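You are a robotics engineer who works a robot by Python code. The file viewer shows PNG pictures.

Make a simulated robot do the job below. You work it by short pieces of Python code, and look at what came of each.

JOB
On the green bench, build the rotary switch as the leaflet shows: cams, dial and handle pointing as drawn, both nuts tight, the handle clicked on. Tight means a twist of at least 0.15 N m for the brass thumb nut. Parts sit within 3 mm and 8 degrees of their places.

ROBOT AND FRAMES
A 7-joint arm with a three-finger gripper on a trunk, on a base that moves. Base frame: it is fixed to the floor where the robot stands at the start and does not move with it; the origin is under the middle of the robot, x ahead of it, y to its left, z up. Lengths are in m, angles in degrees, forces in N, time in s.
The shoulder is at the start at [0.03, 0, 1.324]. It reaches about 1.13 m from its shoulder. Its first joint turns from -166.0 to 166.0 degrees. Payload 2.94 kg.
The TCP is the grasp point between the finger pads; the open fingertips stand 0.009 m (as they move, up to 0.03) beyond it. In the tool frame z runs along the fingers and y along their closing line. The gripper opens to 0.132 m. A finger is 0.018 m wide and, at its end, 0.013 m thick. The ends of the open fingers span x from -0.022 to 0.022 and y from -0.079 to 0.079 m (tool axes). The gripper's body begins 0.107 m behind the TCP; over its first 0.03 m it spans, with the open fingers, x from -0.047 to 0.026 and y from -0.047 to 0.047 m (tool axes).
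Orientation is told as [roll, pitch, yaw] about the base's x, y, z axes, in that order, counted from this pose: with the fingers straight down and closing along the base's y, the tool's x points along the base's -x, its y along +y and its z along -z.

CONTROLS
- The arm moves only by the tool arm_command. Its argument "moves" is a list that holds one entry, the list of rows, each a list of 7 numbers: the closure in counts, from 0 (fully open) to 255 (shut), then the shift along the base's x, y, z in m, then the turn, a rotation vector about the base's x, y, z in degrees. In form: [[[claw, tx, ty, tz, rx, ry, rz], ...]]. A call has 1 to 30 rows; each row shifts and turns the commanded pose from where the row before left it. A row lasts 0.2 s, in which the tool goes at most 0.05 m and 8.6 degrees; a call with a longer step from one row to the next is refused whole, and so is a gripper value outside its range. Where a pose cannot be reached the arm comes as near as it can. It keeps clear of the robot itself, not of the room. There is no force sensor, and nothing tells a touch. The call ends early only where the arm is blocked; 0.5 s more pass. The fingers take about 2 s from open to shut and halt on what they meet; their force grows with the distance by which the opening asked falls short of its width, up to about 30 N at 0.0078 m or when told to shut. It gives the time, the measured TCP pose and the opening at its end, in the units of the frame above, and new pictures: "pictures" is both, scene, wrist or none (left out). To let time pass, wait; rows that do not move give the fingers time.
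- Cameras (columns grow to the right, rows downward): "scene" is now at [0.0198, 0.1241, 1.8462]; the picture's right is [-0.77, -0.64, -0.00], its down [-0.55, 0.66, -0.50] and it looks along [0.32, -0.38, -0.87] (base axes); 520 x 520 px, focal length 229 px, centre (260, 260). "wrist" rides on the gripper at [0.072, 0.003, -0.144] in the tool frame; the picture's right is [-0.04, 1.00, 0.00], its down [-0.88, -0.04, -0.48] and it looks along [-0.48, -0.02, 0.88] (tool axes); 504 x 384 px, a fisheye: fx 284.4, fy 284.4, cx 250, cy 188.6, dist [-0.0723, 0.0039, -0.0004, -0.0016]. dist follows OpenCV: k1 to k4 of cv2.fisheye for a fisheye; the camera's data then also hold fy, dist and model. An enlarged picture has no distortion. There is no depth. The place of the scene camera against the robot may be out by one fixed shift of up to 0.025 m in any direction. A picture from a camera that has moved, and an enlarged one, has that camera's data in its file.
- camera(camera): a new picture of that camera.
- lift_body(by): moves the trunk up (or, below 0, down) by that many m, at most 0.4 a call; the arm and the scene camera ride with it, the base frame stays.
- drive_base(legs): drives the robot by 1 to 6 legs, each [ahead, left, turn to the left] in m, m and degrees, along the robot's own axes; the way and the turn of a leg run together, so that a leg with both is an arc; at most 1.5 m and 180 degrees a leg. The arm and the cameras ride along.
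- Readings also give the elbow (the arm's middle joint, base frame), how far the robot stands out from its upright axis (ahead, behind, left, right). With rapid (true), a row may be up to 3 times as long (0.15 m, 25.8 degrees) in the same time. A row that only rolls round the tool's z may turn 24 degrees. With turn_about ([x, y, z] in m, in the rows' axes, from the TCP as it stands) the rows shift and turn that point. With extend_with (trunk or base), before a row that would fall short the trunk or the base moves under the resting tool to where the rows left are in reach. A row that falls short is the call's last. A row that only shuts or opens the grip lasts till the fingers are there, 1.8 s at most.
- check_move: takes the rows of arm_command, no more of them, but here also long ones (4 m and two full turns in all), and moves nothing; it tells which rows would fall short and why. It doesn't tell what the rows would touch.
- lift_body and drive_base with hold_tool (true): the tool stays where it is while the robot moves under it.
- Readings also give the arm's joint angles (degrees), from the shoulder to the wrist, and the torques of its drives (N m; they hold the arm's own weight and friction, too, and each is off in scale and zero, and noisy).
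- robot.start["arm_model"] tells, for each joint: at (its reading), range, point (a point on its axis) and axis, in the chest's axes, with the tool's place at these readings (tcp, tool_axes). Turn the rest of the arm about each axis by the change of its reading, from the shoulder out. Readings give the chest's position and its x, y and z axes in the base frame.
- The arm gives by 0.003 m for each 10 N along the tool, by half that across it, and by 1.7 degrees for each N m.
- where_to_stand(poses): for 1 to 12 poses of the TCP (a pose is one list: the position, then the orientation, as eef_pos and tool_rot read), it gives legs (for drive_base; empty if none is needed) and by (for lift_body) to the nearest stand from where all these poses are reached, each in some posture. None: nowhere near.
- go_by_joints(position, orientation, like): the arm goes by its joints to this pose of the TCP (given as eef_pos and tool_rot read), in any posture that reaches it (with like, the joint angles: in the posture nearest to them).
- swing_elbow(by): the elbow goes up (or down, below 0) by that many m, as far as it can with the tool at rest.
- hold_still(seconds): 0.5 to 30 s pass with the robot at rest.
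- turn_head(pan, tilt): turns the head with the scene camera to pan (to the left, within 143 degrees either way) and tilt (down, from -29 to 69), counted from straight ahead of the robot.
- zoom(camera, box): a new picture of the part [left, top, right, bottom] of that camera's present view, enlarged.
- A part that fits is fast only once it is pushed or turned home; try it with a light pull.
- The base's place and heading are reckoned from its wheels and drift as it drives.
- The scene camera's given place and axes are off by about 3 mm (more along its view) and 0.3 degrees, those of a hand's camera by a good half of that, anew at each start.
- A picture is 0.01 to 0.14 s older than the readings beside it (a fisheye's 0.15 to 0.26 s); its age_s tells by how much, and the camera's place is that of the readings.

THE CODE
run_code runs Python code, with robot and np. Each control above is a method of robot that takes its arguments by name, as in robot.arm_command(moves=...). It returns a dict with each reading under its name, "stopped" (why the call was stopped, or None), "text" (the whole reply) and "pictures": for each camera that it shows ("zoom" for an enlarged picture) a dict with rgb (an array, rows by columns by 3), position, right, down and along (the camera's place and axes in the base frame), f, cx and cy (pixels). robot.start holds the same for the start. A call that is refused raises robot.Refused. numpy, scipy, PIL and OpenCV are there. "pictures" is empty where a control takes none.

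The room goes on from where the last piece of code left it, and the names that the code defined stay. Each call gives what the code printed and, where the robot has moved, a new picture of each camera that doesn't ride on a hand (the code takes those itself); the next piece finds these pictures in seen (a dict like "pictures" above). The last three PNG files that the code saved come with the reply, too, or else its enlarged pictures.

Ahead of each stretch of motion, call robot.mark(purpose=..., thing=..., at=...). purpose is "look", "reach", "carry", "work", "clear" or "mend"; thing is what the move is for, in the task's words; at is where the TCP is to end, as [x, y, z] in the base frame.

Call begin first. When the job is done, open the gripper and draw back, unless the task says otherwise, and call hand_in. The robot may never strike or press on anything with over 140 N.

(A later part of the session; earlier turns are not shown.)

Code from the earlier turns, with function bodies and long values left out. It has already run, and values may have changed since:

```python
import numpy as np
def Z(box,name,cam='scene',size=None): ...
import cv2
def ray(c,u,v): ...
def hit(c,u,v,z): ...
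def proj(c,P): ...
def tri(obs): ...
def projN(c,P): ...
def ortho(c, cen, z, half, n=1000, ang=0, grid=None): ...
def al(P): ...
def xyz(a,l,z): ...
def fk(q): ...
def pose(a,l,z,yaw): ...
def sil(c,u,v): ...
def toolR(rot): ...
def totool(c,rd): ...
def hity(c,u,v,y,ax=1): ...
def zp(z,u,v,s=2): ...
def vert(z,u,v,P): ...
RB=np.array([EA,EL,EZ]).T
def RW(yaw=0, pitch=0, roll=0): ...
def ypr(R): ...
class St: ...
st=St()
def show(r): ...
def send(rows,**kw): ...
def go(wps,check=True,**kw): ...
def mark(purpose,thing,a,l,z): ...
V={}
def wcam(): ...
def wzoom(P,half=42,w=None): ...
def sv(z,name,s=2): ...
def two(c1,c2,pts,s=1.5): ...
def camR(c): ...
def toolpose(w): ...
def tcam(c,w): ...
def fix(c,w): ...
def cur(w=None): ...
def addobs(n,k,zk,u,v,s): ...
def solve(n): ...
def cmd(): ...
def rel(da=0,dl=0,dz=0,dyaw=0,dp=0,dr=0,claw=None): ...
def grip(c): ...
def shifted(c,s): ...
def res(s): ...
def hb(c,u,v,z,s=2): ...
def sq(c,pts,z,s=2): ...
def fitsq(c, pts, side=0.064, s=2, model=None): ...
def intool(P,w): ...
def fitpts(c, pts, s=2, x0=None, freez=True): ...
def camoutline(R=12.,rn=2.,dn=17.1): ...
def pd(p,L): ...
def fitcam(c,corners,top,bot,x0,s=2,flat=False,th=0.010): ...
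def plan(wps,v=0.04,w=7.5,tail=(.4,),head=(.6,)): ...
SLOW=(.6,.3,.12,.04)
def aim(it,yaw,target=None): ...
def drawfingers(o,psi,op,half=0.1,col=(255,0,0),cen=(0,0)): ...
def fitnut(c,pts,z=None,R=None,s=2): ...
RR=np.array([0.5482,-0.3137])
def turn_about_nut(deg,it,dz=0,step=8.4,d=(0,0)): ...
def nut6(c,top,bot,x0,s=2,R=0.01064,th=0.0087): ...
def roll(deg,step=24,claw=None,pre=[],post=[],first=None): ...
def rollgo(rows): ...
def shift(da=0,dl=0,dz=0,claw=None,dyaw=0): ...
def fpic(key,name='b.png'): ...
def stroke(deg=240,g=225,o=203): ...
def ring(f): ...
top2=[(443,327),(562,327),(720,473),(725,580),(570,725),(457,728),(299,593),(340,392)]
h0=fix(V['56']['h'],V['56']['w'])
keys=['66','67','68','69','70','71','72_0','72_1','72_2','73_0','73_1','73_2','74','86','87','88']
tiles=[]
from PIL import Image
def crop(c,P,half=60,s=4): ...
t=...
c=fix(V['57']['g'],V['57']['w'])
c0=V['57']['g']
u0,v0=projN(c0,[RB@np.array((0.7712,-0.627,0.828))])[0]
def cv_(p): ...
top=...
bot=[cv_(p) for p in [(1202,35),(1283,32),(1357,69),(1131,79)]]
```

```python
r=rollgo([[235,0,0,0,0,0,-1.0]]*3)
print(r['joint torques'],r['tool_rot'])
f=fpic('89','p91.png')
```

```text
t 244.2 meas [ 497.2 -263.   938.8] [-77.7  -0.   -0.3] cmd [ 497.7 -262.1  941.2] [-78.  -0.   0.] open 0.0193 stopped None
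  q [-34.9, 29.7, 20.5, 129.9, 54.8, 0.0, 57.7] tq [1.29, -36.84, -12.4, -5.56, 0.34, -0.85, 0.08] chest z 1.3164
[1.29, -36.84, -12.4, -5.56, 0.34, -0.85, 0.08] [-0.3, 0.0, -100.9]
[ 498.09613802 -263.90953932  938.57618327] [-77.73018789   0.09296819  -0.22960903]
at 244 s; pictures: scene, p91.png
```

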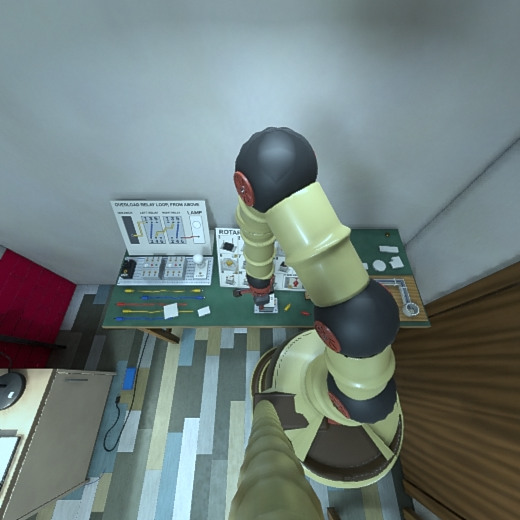

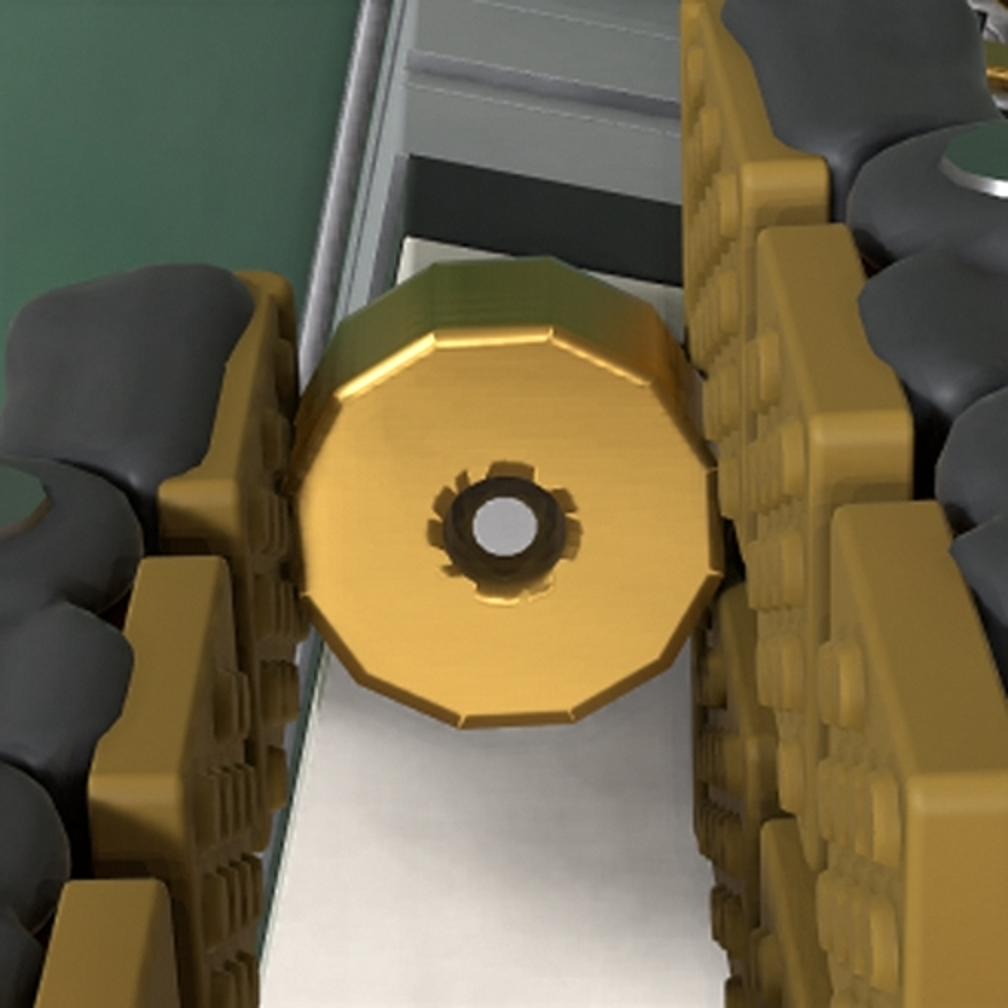

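```python
W=[(0.4977,-0.2621,0.962,-76,0,0,195),(0.53,-0.35,1.0,-60,0,0,190),(0.575,-0.56,1.0,-32,0,0,185),(0.72,-0.765,0.975,-8,4,0,180),(0.865,-0.915,0.93,4,8,0,175),(0.8925,-0.9435,0.892,5,8,0,175)]
rows,F=plan(W,tail=SLOW)
print(len(rows));print(np.round(F[:,:6]*[1000,1000,1000,1,1,1],1))
print(robot.check_move(moves=[rows[:30]])['text'])
print(RW(5,8,0)[:,2], al(RW(5,8,0)[:,2]))
```

```text
25
[[ 4.979e+02 -2.625e+02  9.650e+02 -7.540e+01  0.000e+00  0.000e+00]
 [ 5.095e+02 -2.917e+02  9.876e+02 -6.890e+01  0.000e+00  0.000e+00]
 [ 5.229e+02 -3.279e+02  9.978e+02 -6.330e+01  0.000e+00  0.000e+00]
 [ 5.342e+02 -3.660e+02  1.000e+03 -5.750e+01  0.000e+00  0.000e+00]
 [ 5.425e+02 -4.051e+02  1.000e+03 -5.190e+01  0.000e+00  0.000e+00]
 [ 5.494e+02 -4.445e+02  1.000e+03 -4.650e+01  0.000e+00  0.000e+00]
 [ 5.563e+02 -4.839e+02  1.000e+03 -4.150e+01  0.000e+00  0.000e+00]
 [ 5.645e+02 -5.230e+02  1.000e+03 -3.660e+01  0.000e+00  0.000e+00]
 [ 5.755e+02 -5.614e+02  1.000e+03 -3.180e+01  0.000e+00  0.000e+00]
 [ 5.916e+02 -5.980e+02  9.989e+02 -2.730e+01  2.000e-01  0.000e+00]
 [ 6.121e+02 -6.321e+02  9.961e+02 -2.300e+01  7.000e-01  0.000e+00]
 [ 6.354e+02 -6.643e+02  9.921e+02 -1.900e+01  1.400e+00  0.000e+00]
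 [ 6.604e+02 -6.952e+02  9.874e+02 -1.540e+01  2.200e+00  0.000e+00]
 [ 6.861e+02 -7.253e+02  9.822e+02 -1.200e+01  3.000e+00  0.000e+00]
 [ 7.119e+02 -7.554e+02  9.768e+02 -8.900e+00  3.800e+00  0.000e+00]
 [ 7.377e+02 -7.855e+02  9.713e+02 -6.100e+00  4.500e+00  0.000e+00]
 [ 7.646e+02 -8.145e+02  9.656e+02 -3.400e+00  5.400e+00  0.000e+00]
 [ 7.922e+02 -8.426e+02  9.590e+02 -1.000e+00  6.400e+00  0.000e+00]
 [ 8.200e+02 -8.701e+02  9.508e+02  1.200e+00  7.200e+00  0.000e+00]
 [ 8.473e+02 -8.971e+02  9.398e+02  3.100e+00  7.900e+00  0.000e+00]
 [ 8.726e+02 -9.229e+02  9.231e+02  4.300e+00  8.000e+00  0.000e+00]
 [ 8.843e+02 -9.350e+02  9.061e+02  4.800e+00  8.000e+00  0.000e+00]
 [ 8.897e+02 -9.405e+02  8.969e+02  4.900e+00  8.000e+00  0.000e+00]
 [ 8.918e+02 -9.428e+02  8.932e+02  5.000e+00  8.000e+00  0.000e+00]
 [ 8.925e+02 -9.435e+02  8.920e+02  5.000e+00  8.000e+00  0.000e+00]]
every row is in reach
[ 0.13221056 -0.04346862 -0.99026807] [ 0.13864351  0.01212973 -0.99026807]
at 244 s; pictures: scene
```

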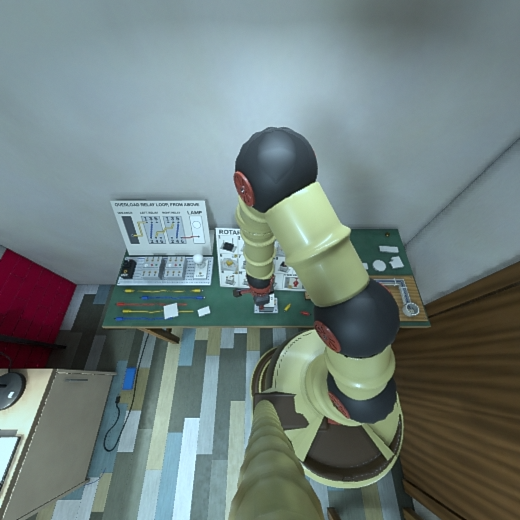

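```python
mark('clear','brass thumb nut (front left)',0.4977,-0.2621,0.962)
grip(200)
mark('reach','second brass thumb nut',0.8985,-0.9437,0.853)
go(W,tail=SLOW)
w=wcam();g=wzoom((0.9016,-0.9435,0.83),42,w);V['90']=dict(w=w,rd=st.rd,g=g);print(cur(w))
sv(w,'w.png');sv(g,'g.png')
```

```text
t 245.2 meas [ 499.3 -263.   941.5] [-77.8   0.1  -0.3] cmd [ 497.7 -262.1  941.2] [-78.  -0.   0.] open 0.0285 stopped None
  q [-34.8, 31.3, 17.3, 131.5, 54.8, -0.1, 57.8] tq [2.56, -32.76, -9.13, -1.67, 0.19, -0.35, 0.04] chest z 1.3164
t 252.2 meas [ 894.  -944.8  891.1] [4.8 7.6 0.1] cmd [ 892.5 -943.5  892. ] [ 5.  8. -0.] open 0.0413 stopped None
  q [36.6, 83.5, -13.9, 57.3, 7.1, 47.2, -46.1] tq [1.3, -60.92, -17.57, -16.85, 0.41, -0.46, 0.08] chest z 1.3144
(array([ 0.89206828, -0.94383361,  0.89078534]), array([4.83367918, 7.58315974, 0.08668634]))
at 252 s; pictures: scene, w.png, g.png
```

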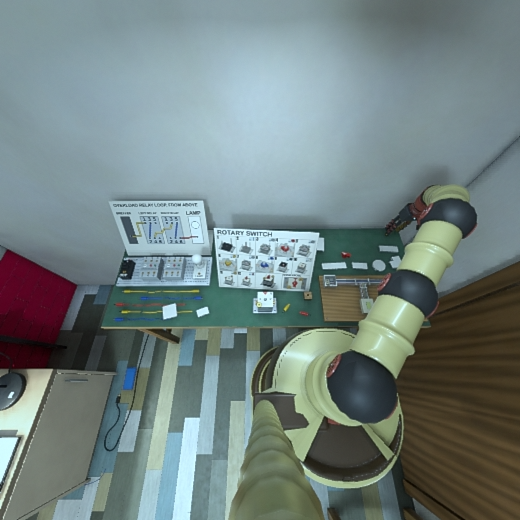

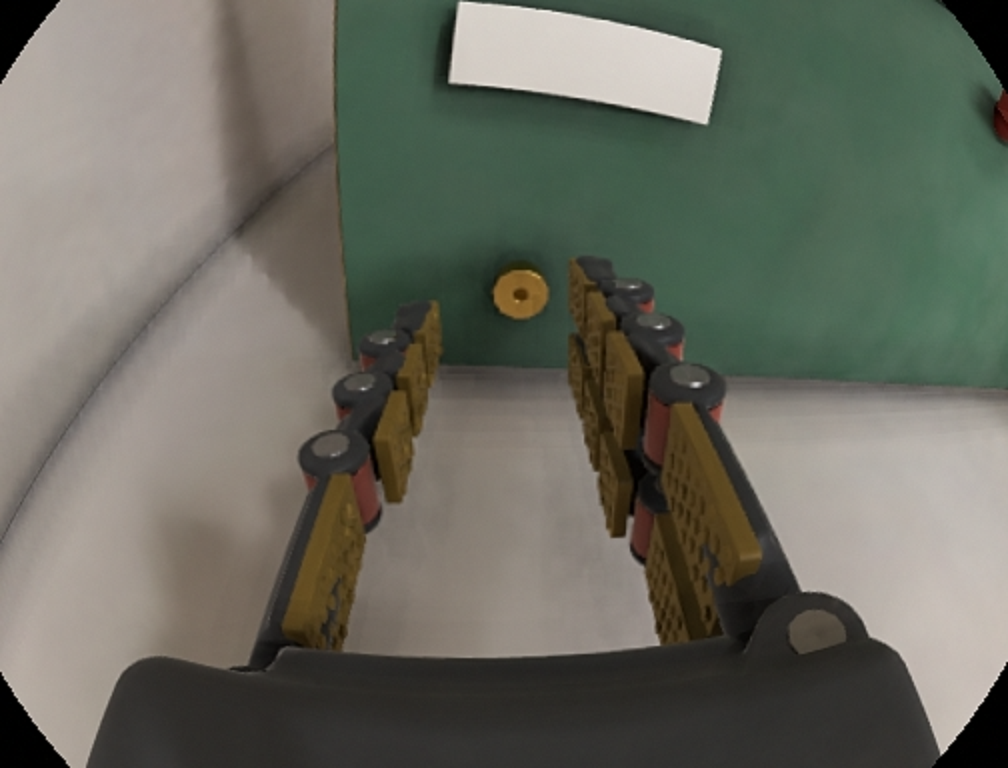

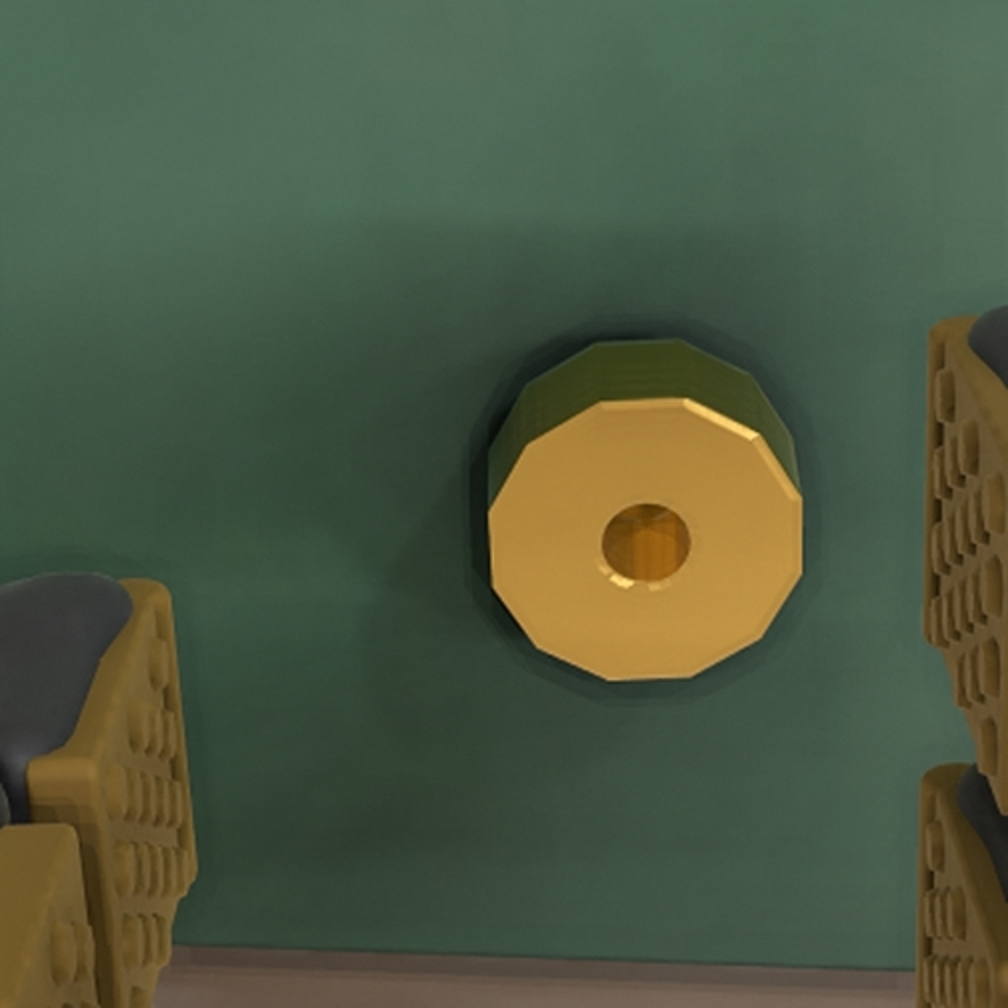

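```python
c=fix(V['90']['g'],V['90']['w'])
pts=[(602,401),(687,398),(759,433),(802,499),(802,573),(762,637),(692,678),(608,681),(535,644),(492,584),(489,513),(528,444)]
n=fitnut(c,pts,z=0.8345);n2=fitnut(c,pts,R=0.01048)
print('bench edge',hb(c,180,947,.8235),hb(c,915,971,.8235),'wall line',hb(c,180,965,.8235),hb(c,915,990,.8235))
print(intool(n,V['90']['w']))
c52=fix(V['52']['nut'],V['52']['w'])
u0,v0=projN(V['52']['nut'],[RB@np.array((0.9017,-0.9435,0.828))])[0]
P,e=tri([zp(c,647,543),(c52,(291-240)/4+u0,(303-240)/4+v0)]);print(al(P),e)
z=robot.zoom(camera='scene',box=[243,281,287,325])['pictures']['zoom'];sv(z,'s.png')
```

```text
nut [ 901.17 -936.57] z 834.5 R 10.55 vertex ang 19.8 res 0.11
nut [ 900.47 -936.67] z 835.84 R 10.48 vertex ang 19.8 res 0.11
bench edge [ 942.2 -968.7  823.5] [ 942.3 -913.1  823.5] wall line [ 943.8 -968.8  823.5] [ 944.1 -912.9  823.5]
[-2.16623088  6.3838478  57.08004264]
[ 0.90003697 -0.937088    0.83851548] [0.0009, 0.0009]
at 252 s; pictures: s.png
```

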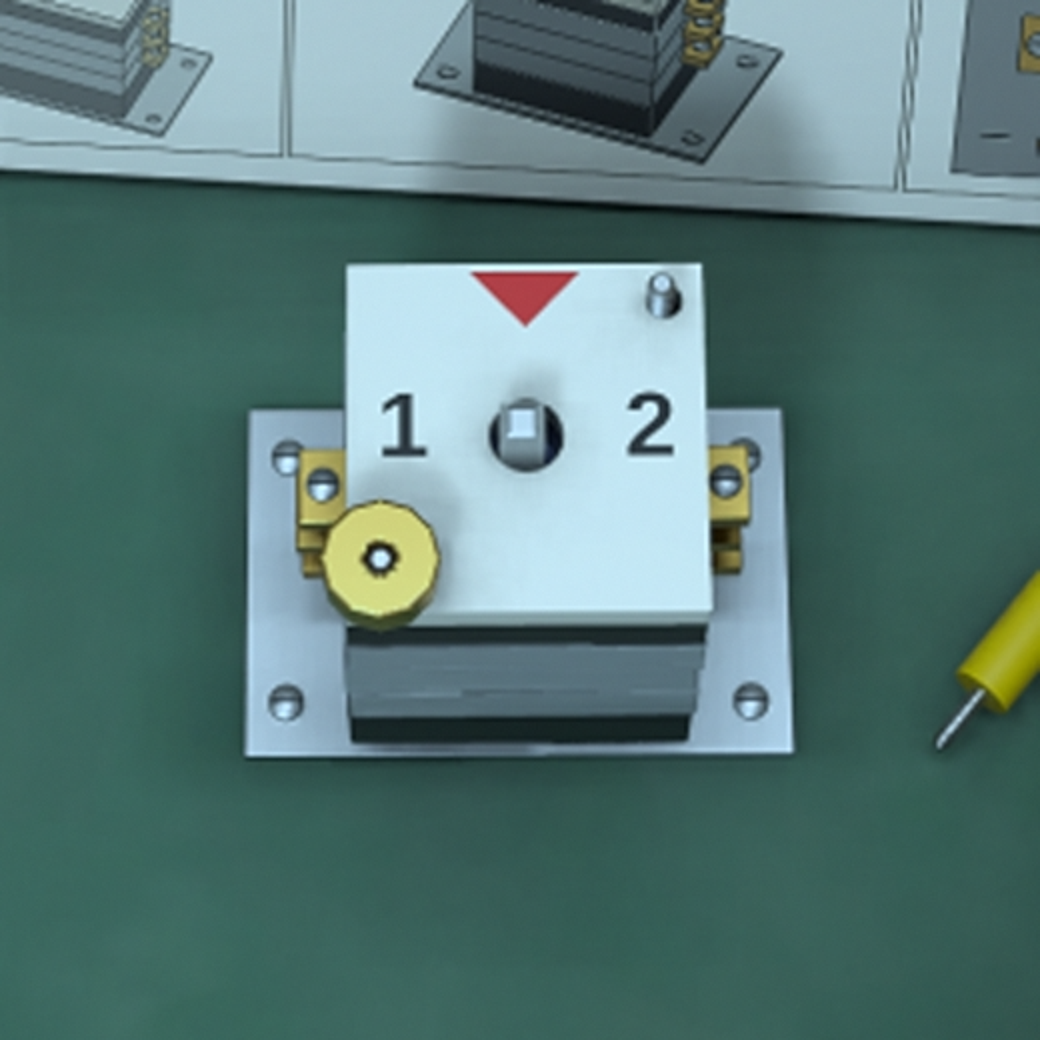

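```python
z=robot.zoom(camera='scene',box=[375,170,462,257])['pictures']['zoom'];sv(z,'s.png')
z2=wzoom((0.945,-1.02,0.82),60,V['90']['w']);sv(z2,'t.png')
z3=wzoom((0.772,-0.70,0.84),42,V['90']['w']);V['90']['han']=z3;sv(z3,'u.png')
```

```text
at 252 s; pictures: s.png, t.png, u.png
```

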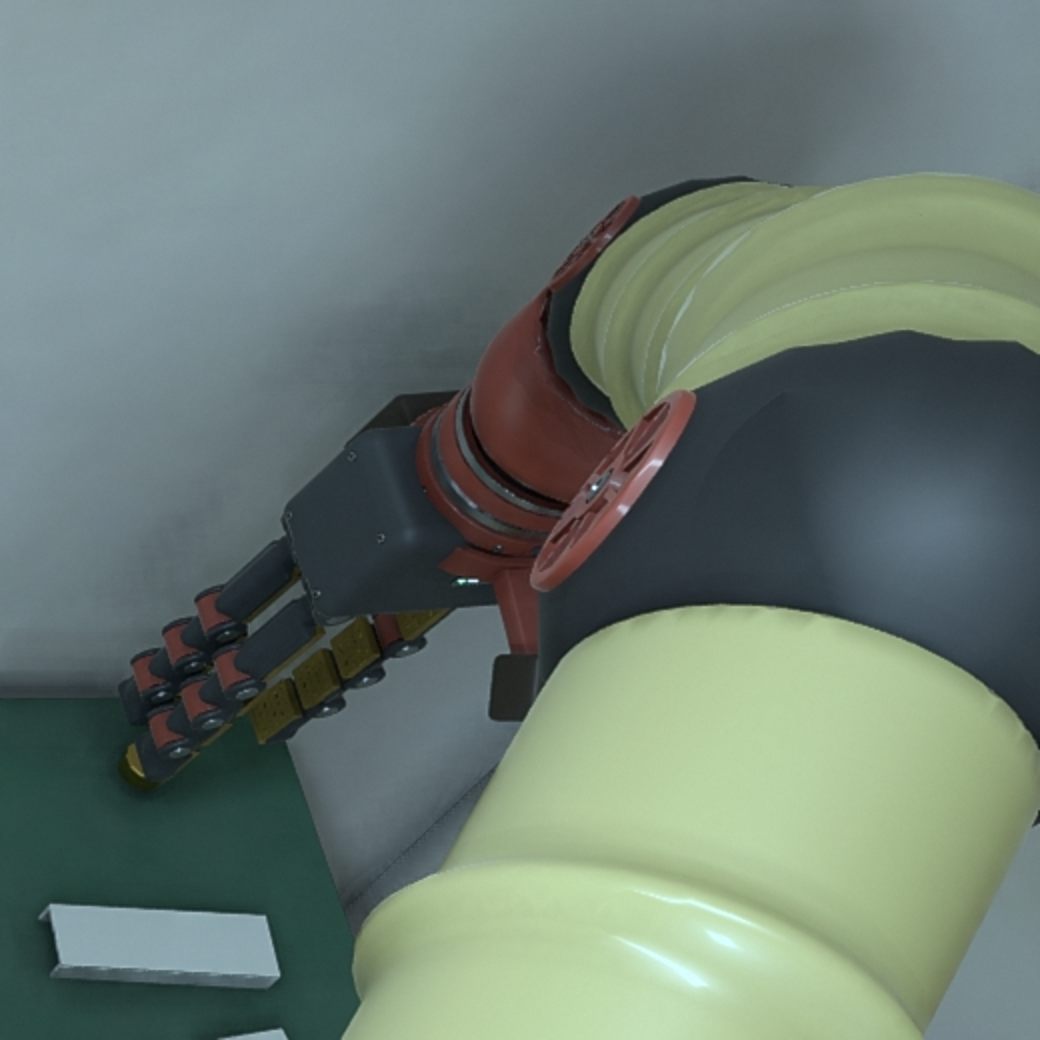

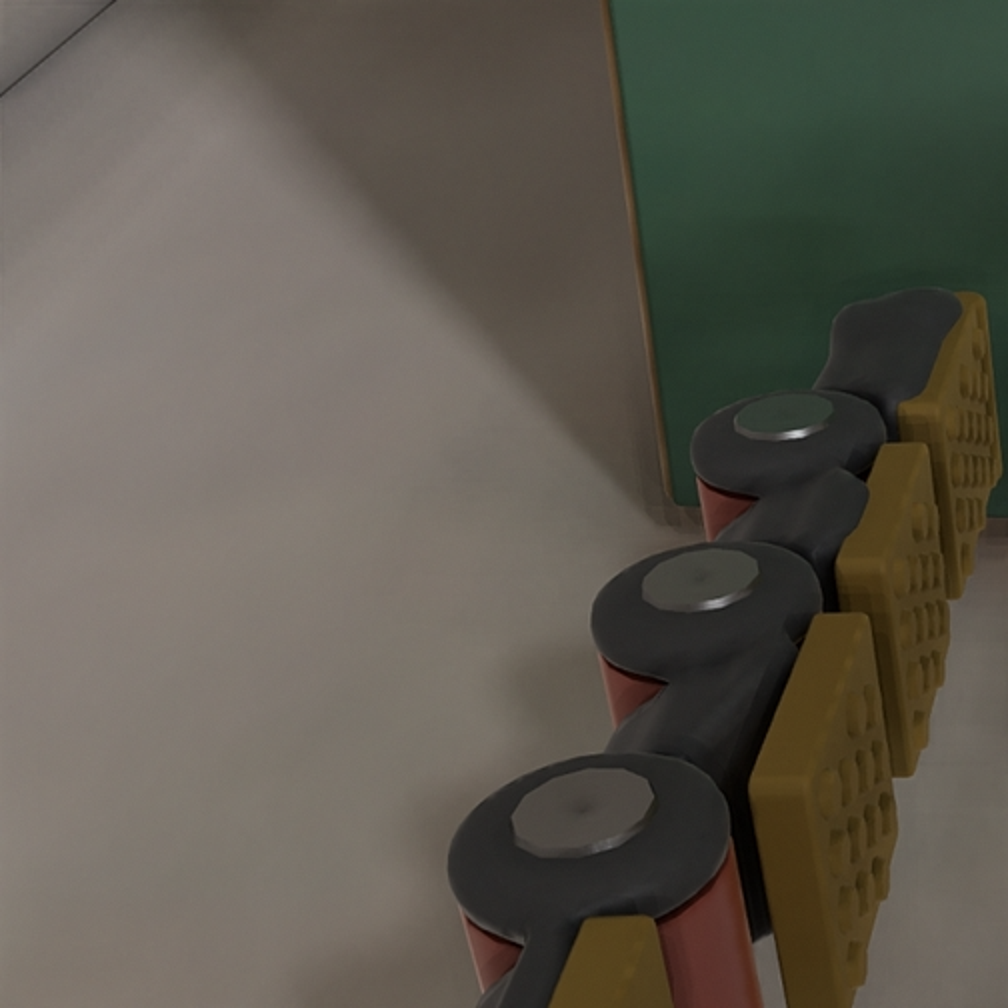

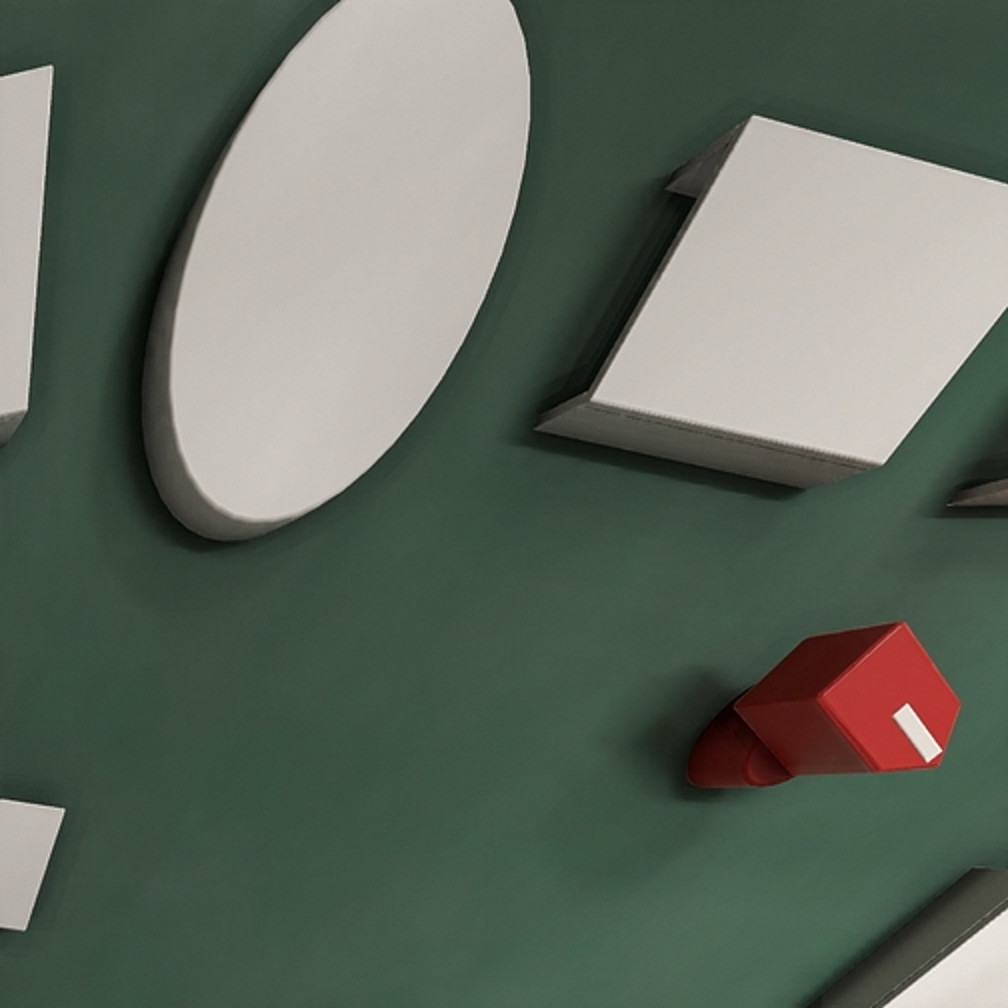

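```python
mark('reach','second brass thumb nut',0.8975,-0.9367,0.8555)
go([(0.8945,-0.9375,0.873,5,9.3,0,180),(0.8975,-0.9367,0.8555,5,9.5,0,188)],v=0.02,tail=SLOW)
f=fpic('91','p.png')
```

```text
t 254.6 meas [ 899.4 -936.8  853.9] [ 4.7  9.6 -0.2] cmd [ 897.5 -936.7  855.5] [ 5.   9.5 -0. ] open 0.0356 stopped None
  q [36.3, 85.8, -12.5, 56.1, 9.2, 43.3, -47.5] tq [1.77, -60.23, -18.29, -16.05, 0.37, -0.49, 0.04] chest z 1.3144
[ 898.7818902  -936.02696408  853.16817536] [ 4.98481176  9.64775762 -0.12343334]
at 255 s; pictures: scene, p.png
```

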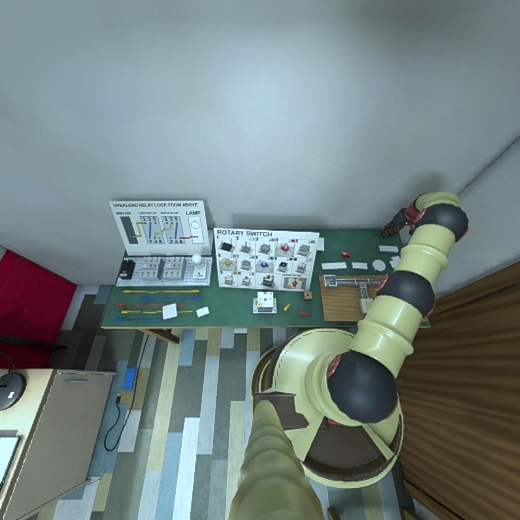

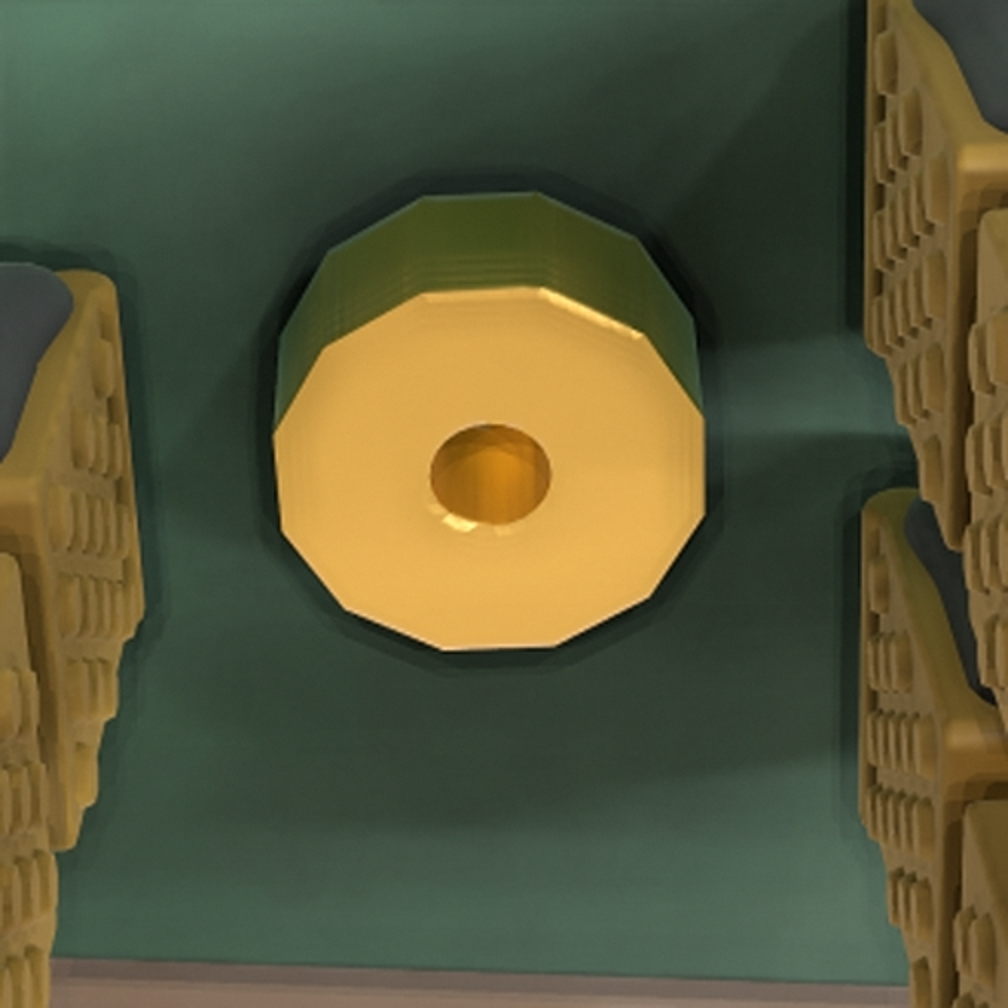

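```python
c=fix(V['91']['f'],V['91']['w'])
pts=[(423,290),(542,287),(645,336),(705,420),(706,516),(653,599),(555,648),(442,651),(343,607),(281,527),(273,432),(323,346)]
n=fitnut(c,pts,R=0.01048);print(intool(n,V['91']['w']))
c88=fix(V['88']['f'],V['88']['w']);n88=fitnut(c88,top2,R=0.01048);print(intool(n88,V['88']['w']))
```

```text
nut [ 901.4  -936.09] z 835.62 R 10.48 vertex ang 19.6 res 0.12
[ 0.37506677 -0.24727985 17.73693799]
nut [ 497.89 -264.31] z 923.92 R 10.48 vertex ang 29.4 res 0.2
[-1.38651589  0.4306388  15.12393037]
at 255 s; pictures: none, as the robot has not moved
```

```python
send([shift(-0.0012,0,0,claw=200),[235,0,0,0,0,0,0]])
f=fpic('92','p.png')
```

```text
t 255.7 meas [ 896.4 -937.3  853.2] [ 4.7  9.5 -0.2] cmd [ 896.3 -936.7  855.5] [ 5.   9.5 -0. ] open 0.0195 stopped None
  q [36.4, 85.7, -12.4, 56.3, 9.2, 43.2, -47.6] tq [1.78, -59.91, -18.22, -16.42, 0.41, -0.42, 0.1] chest z 1.3144
[ 897.77895388 -937.8528979   854.08200959] [ 4.78329391  9.53727439 -0.10143751]
at 256 s; pictures: scene, p.png
```

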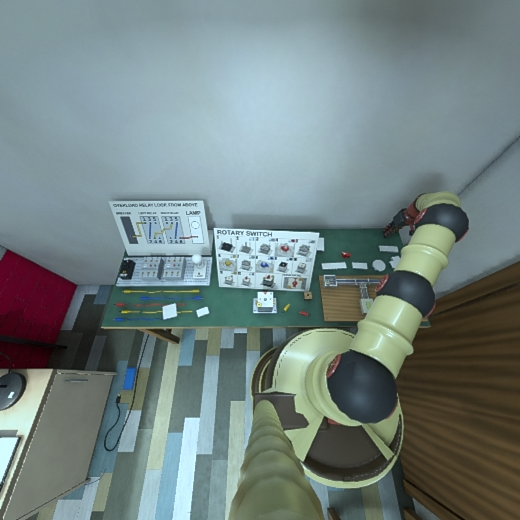

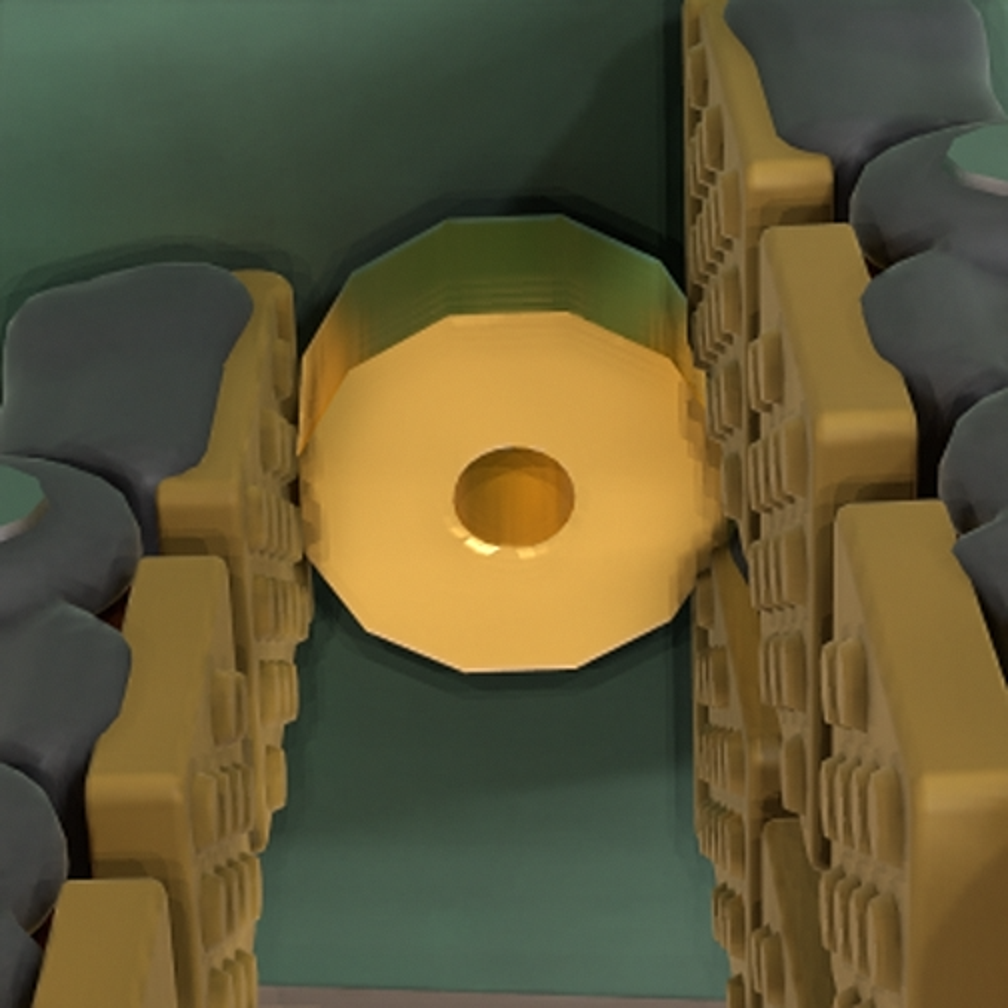

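```python
c=fix(V['92']['f'],V['92']['w'])
pts=[(450,314),(568,311),(668,358),(728,541),(675,620),(577,670),(466,673),(366,630),(350,369)]
n=fitnut(c,pts,R=0.01048);IT=intool(n,V['92']['w']);print(IT)
def tcp_for(top,yaw,pitch,it): return np.array(top)-al(RW(yaw,pitch,0)@np.array(it)/1000)
H=tcp_for((RR[0],RR[1],0.9395),-25,9.5,IT)+[0,0,0.001];print(H)
W=[(0.8925,-0.9365,0.882,5,9.5,0,235),(0.862,-0.91,0.93,4,9.5,0,235),(0.72,-0.765,0.98,-5,9.5,0,235),(0.578,-0.57,1.0,-15,9.5,0,235),(0.55,-0.42,0.995,-22,9.5,0,235),(H[0],H[1]-0.008,0.972,-25,9.5,0,235),(H[0],H[1],H[2],-25,9.5,0,235)]
go(W,tail=SLOW,check='only')
```

```text
nut [ 901.35 -936.76] z 836.92 R 10.48 vertex ang 19.5 res 0.08
[-0.75212614  0.82288804 17.52610534]
[ 0.5445583  -0.3129098   0.95766161]
24 every row is in reach
at 256 s; pictures: scene
```

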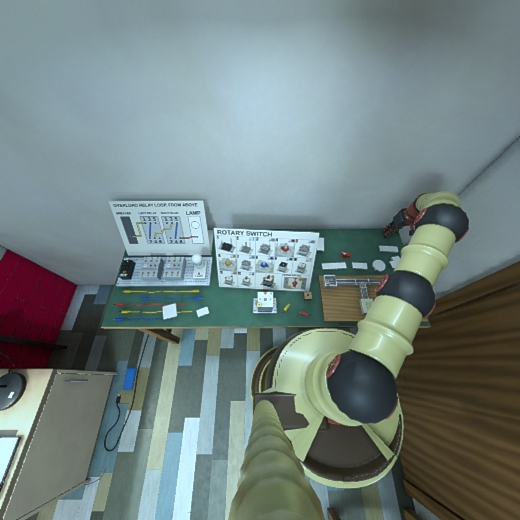

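```python
mark('carry','second brass thumb nut onto the rear right rod',H[0],H[1],0.946)
W=[(0.8925,-0.9365,0.882,5,9.5,0,235),(0.862,-0.91,0.93,4,9.5,0,235),(0.72,-0.765,0.98,-5,9.5,0,235),(0.578,-0.57,1.0,-15,9.5,0,235),(0.55,-0.42,0.997,-22,9.5,0,235),(H[0],H[1],0.973,-25,9.5,0,235)]
go(W,tail=SLOW)
f=fpic('93','p.png');V['93']['h']=wzoom((0.535,-0.30,0.915),50,V['93']['w']);sv(V['93']['h'],'h.png')
```

```text
t 261.6 meas [ 544.9 -313.4  972.2] [-24.7   9.3  -0.1] cmd [ 544.6 -312.9  973. ] [-25.    9.5   0. ] open 0.0195 stopped None
  q [-29.7, 17.1, 32.6, 125.5, 84.2, -7.6, -30.1] tq [1.77, -27.34, -9.94, -2.73, 0.47, -0.6, 0.03] chest z 1.3192
[ 545.00956016 -314.73063997  971.75855002] [-24.70989227   9.34508528  -0.05112637]
at 262 s; pictures: scene, p.png, h.png
```

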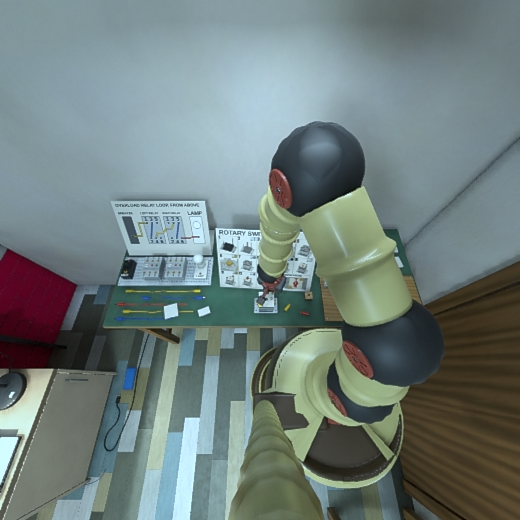

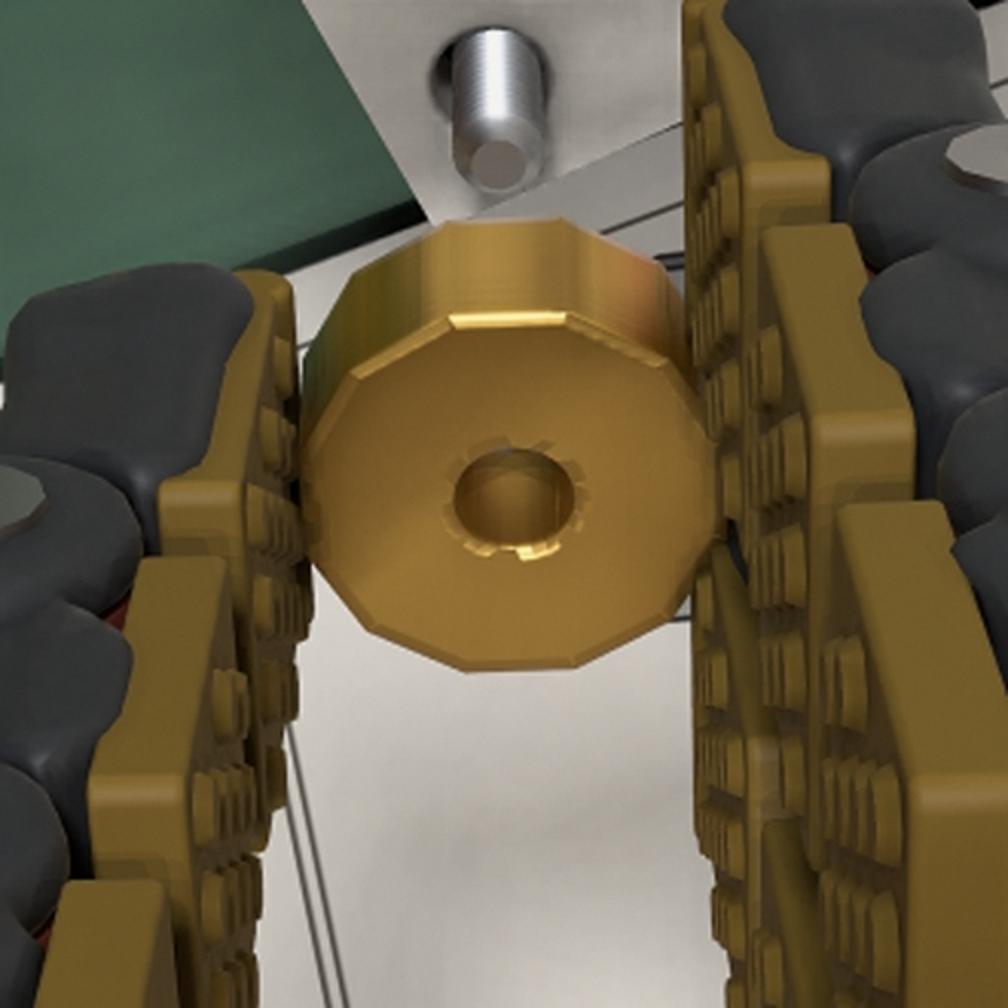

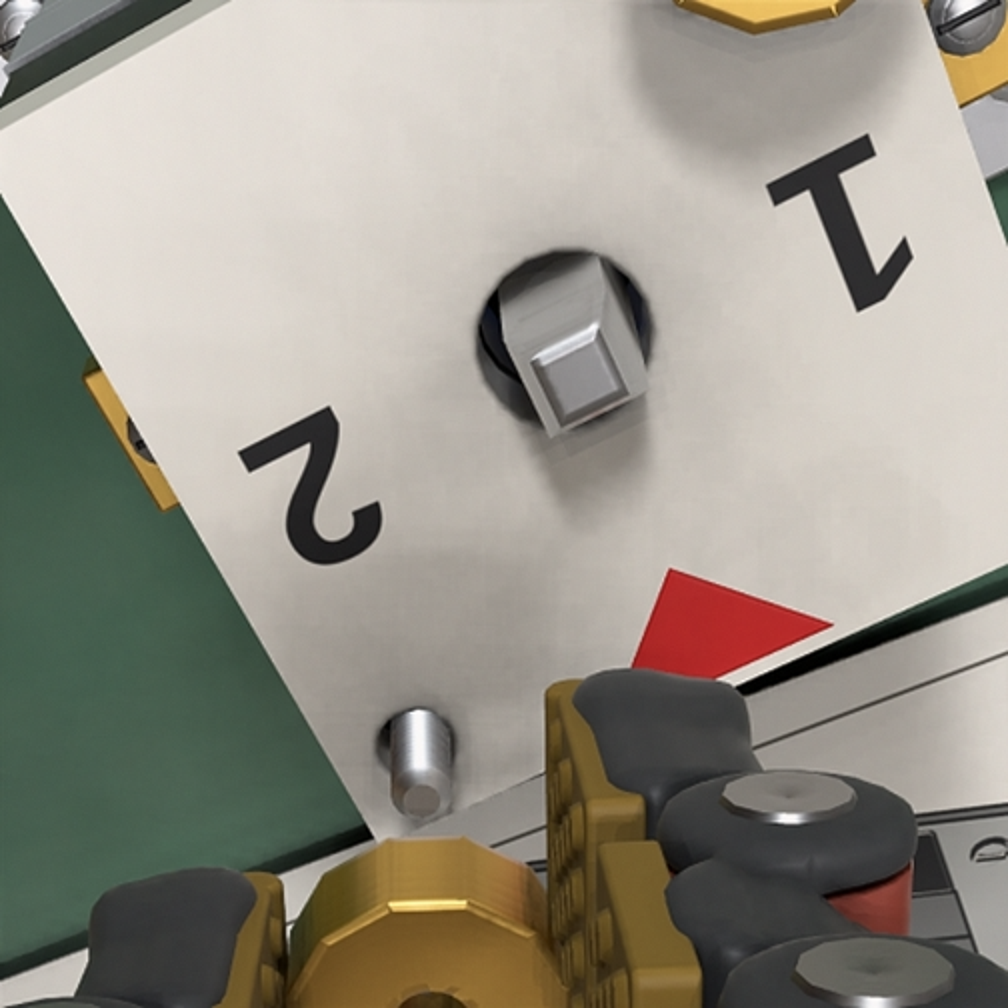

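```python
w=V['93']['w'];c=fix(V['93']['f'],w)
top=[(450,315),(568,312),(668,359),(728,541),(675,620),(577,669),(466,673),(365,630),(350,370)]
bot=[(446,221),(561,218),(659,264),(349,276)]
x,nrm=nut6(c,top,bot,[548,-314,955],R=0.01048,th=0.009)
n=fitnut(c,top,R=0.01048)
for z in (0.922,0.923,0.924,0.925): print(z,hb(c,497,164,z))
h=fix(V['93']['h'],w)
print('spindle',hb(h,581,375,.9235),'hole',hb(h,566,338,.9133))
g=wzoom((0.498,-0.2635,0.924),42,w);V['93']['g']=g;sv(g,'g.png')
```

```text
nut top [ 549.34 -315.86  953.4 ] ang 20.0 axis lean (a,l) deg [-0.3  0.6] bottom [ 549.39 -315.96  944.4 ] rms 0.81
nut [ 548.95 -315.67] z 954.06 R 10.48 vertex ang 20.0 res 0.08
0.922 [ 548.4 -315.9  922. ]
0.923 [ 547.9 -315.6  923. ]
0.924 [ 547.4 -315.4  924. ]
0.925 [ 546.9 -315.2  925. ]
spindle [ 522.5 -289.9  923.5] hole [ 523.  -290.7  913.3]
at 262 s; pictures: g.png
```

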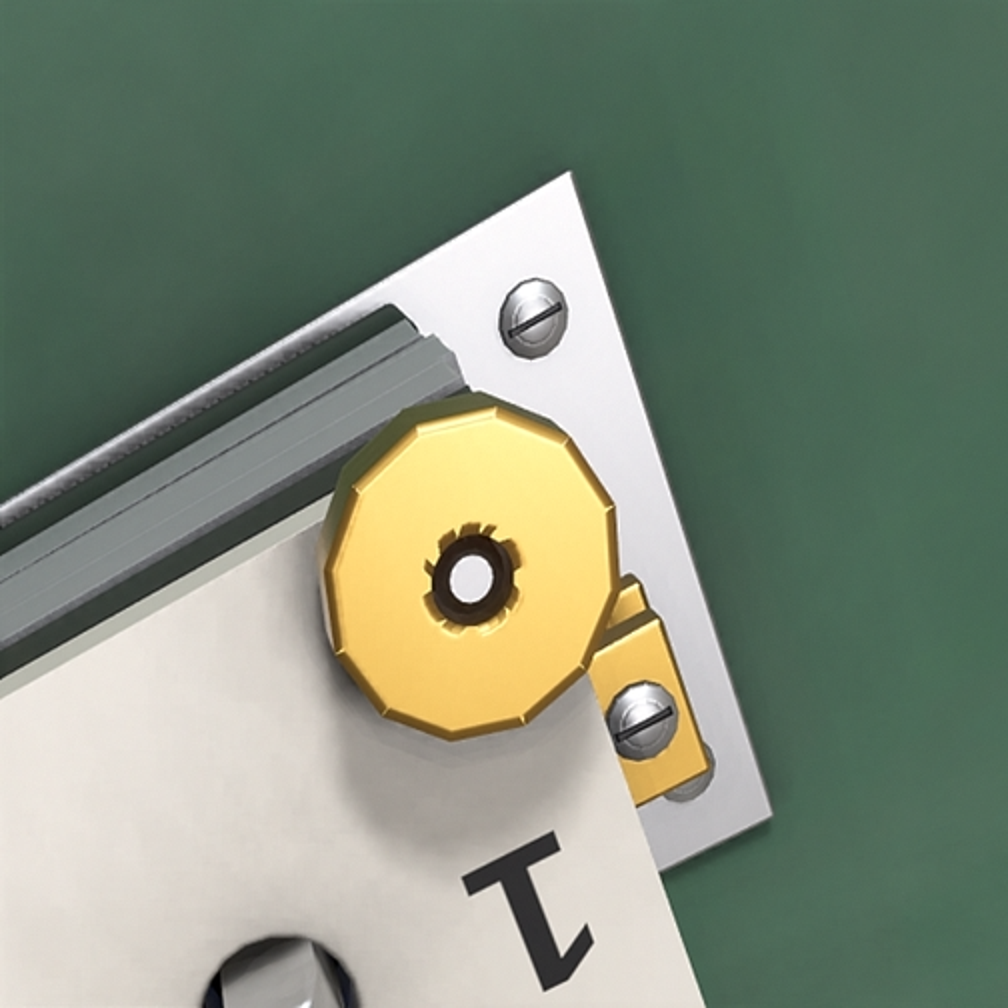

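```python
g=fix(V['93']['g'],w)
pts=[(496,406),(570,435),(615,507),(621,594),(589,673),(526,724),(452,741),(382,714),(334,653),(329,570),(354,488),(416,425)]
nf=fitnut(g,pts,R=0.01048)
for z in (0.922,0.923,0.924,0.925):
    A=hb(g,472,579,z);B=hb(c,497,164,z);print(z,A,B,(B-A)[:2],np.linalg.norm(B-A))
A=hb(h0,279,374,.923);B=hb(h0,713,738,.923);print(np.linalg.norm(B-A))
```

```text
nut [ 498.04 -264.93] z 923.74 R 10.48 vertex ang 29.2 res 0.22
0.922 [ 498.2 -265.   922. ] [ 548.4 -315.9  922. ] [ 50.2 -50.9] 71.49020911985079
0.923 [ 498. -265.  923.] [ 547.9 -315.6  923. ] [ 49.9 -50.6] 71.06595528099231
0.924 [ 497.8 -265.   924. ] [ 547.4 -315.4  924. ] [ 49.6 -50.4] 70.7129408241518
0.925 [ 497.6 -265.1  925. ] [ 546.9 -315.2  925. ] [ 49.3 -50.1] 70.28869041318093
71.41834498222428
at 262 s; pictures: none, as the robot has not moved
```

```python
go([rel(-0.0012,0.0002,-0.018)],v=0.012,tail=SLOW)
f=fpic('94','p.png');V['94']['h']=wzoom((0.525,-0.29,0.915),50,V['94']['w']);sv(V['94']['h'],'h.png')
```

```text
t 262.8 meas [ 543.7 -312.9  955.2] [-24.7   9.3  -0.1] cmd [ 543.4 -312.7  955. ] [-25.    9.5   0. ] open 0.0195 stopped None
  q [-29.8, 14.9, 40.2, 120.5, 81.0, -7.7, -26.8] tq [2.28, -28.56, -10.61, -3.57, 0.09, -0.55, 0.22] chest z 1.3192
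[ 543.97823354 -314.30664342  952.67919876] [-24.71338687   9.35546924  -0.10015162]
at 263 s; pictures: scene, p.png, h.png
```

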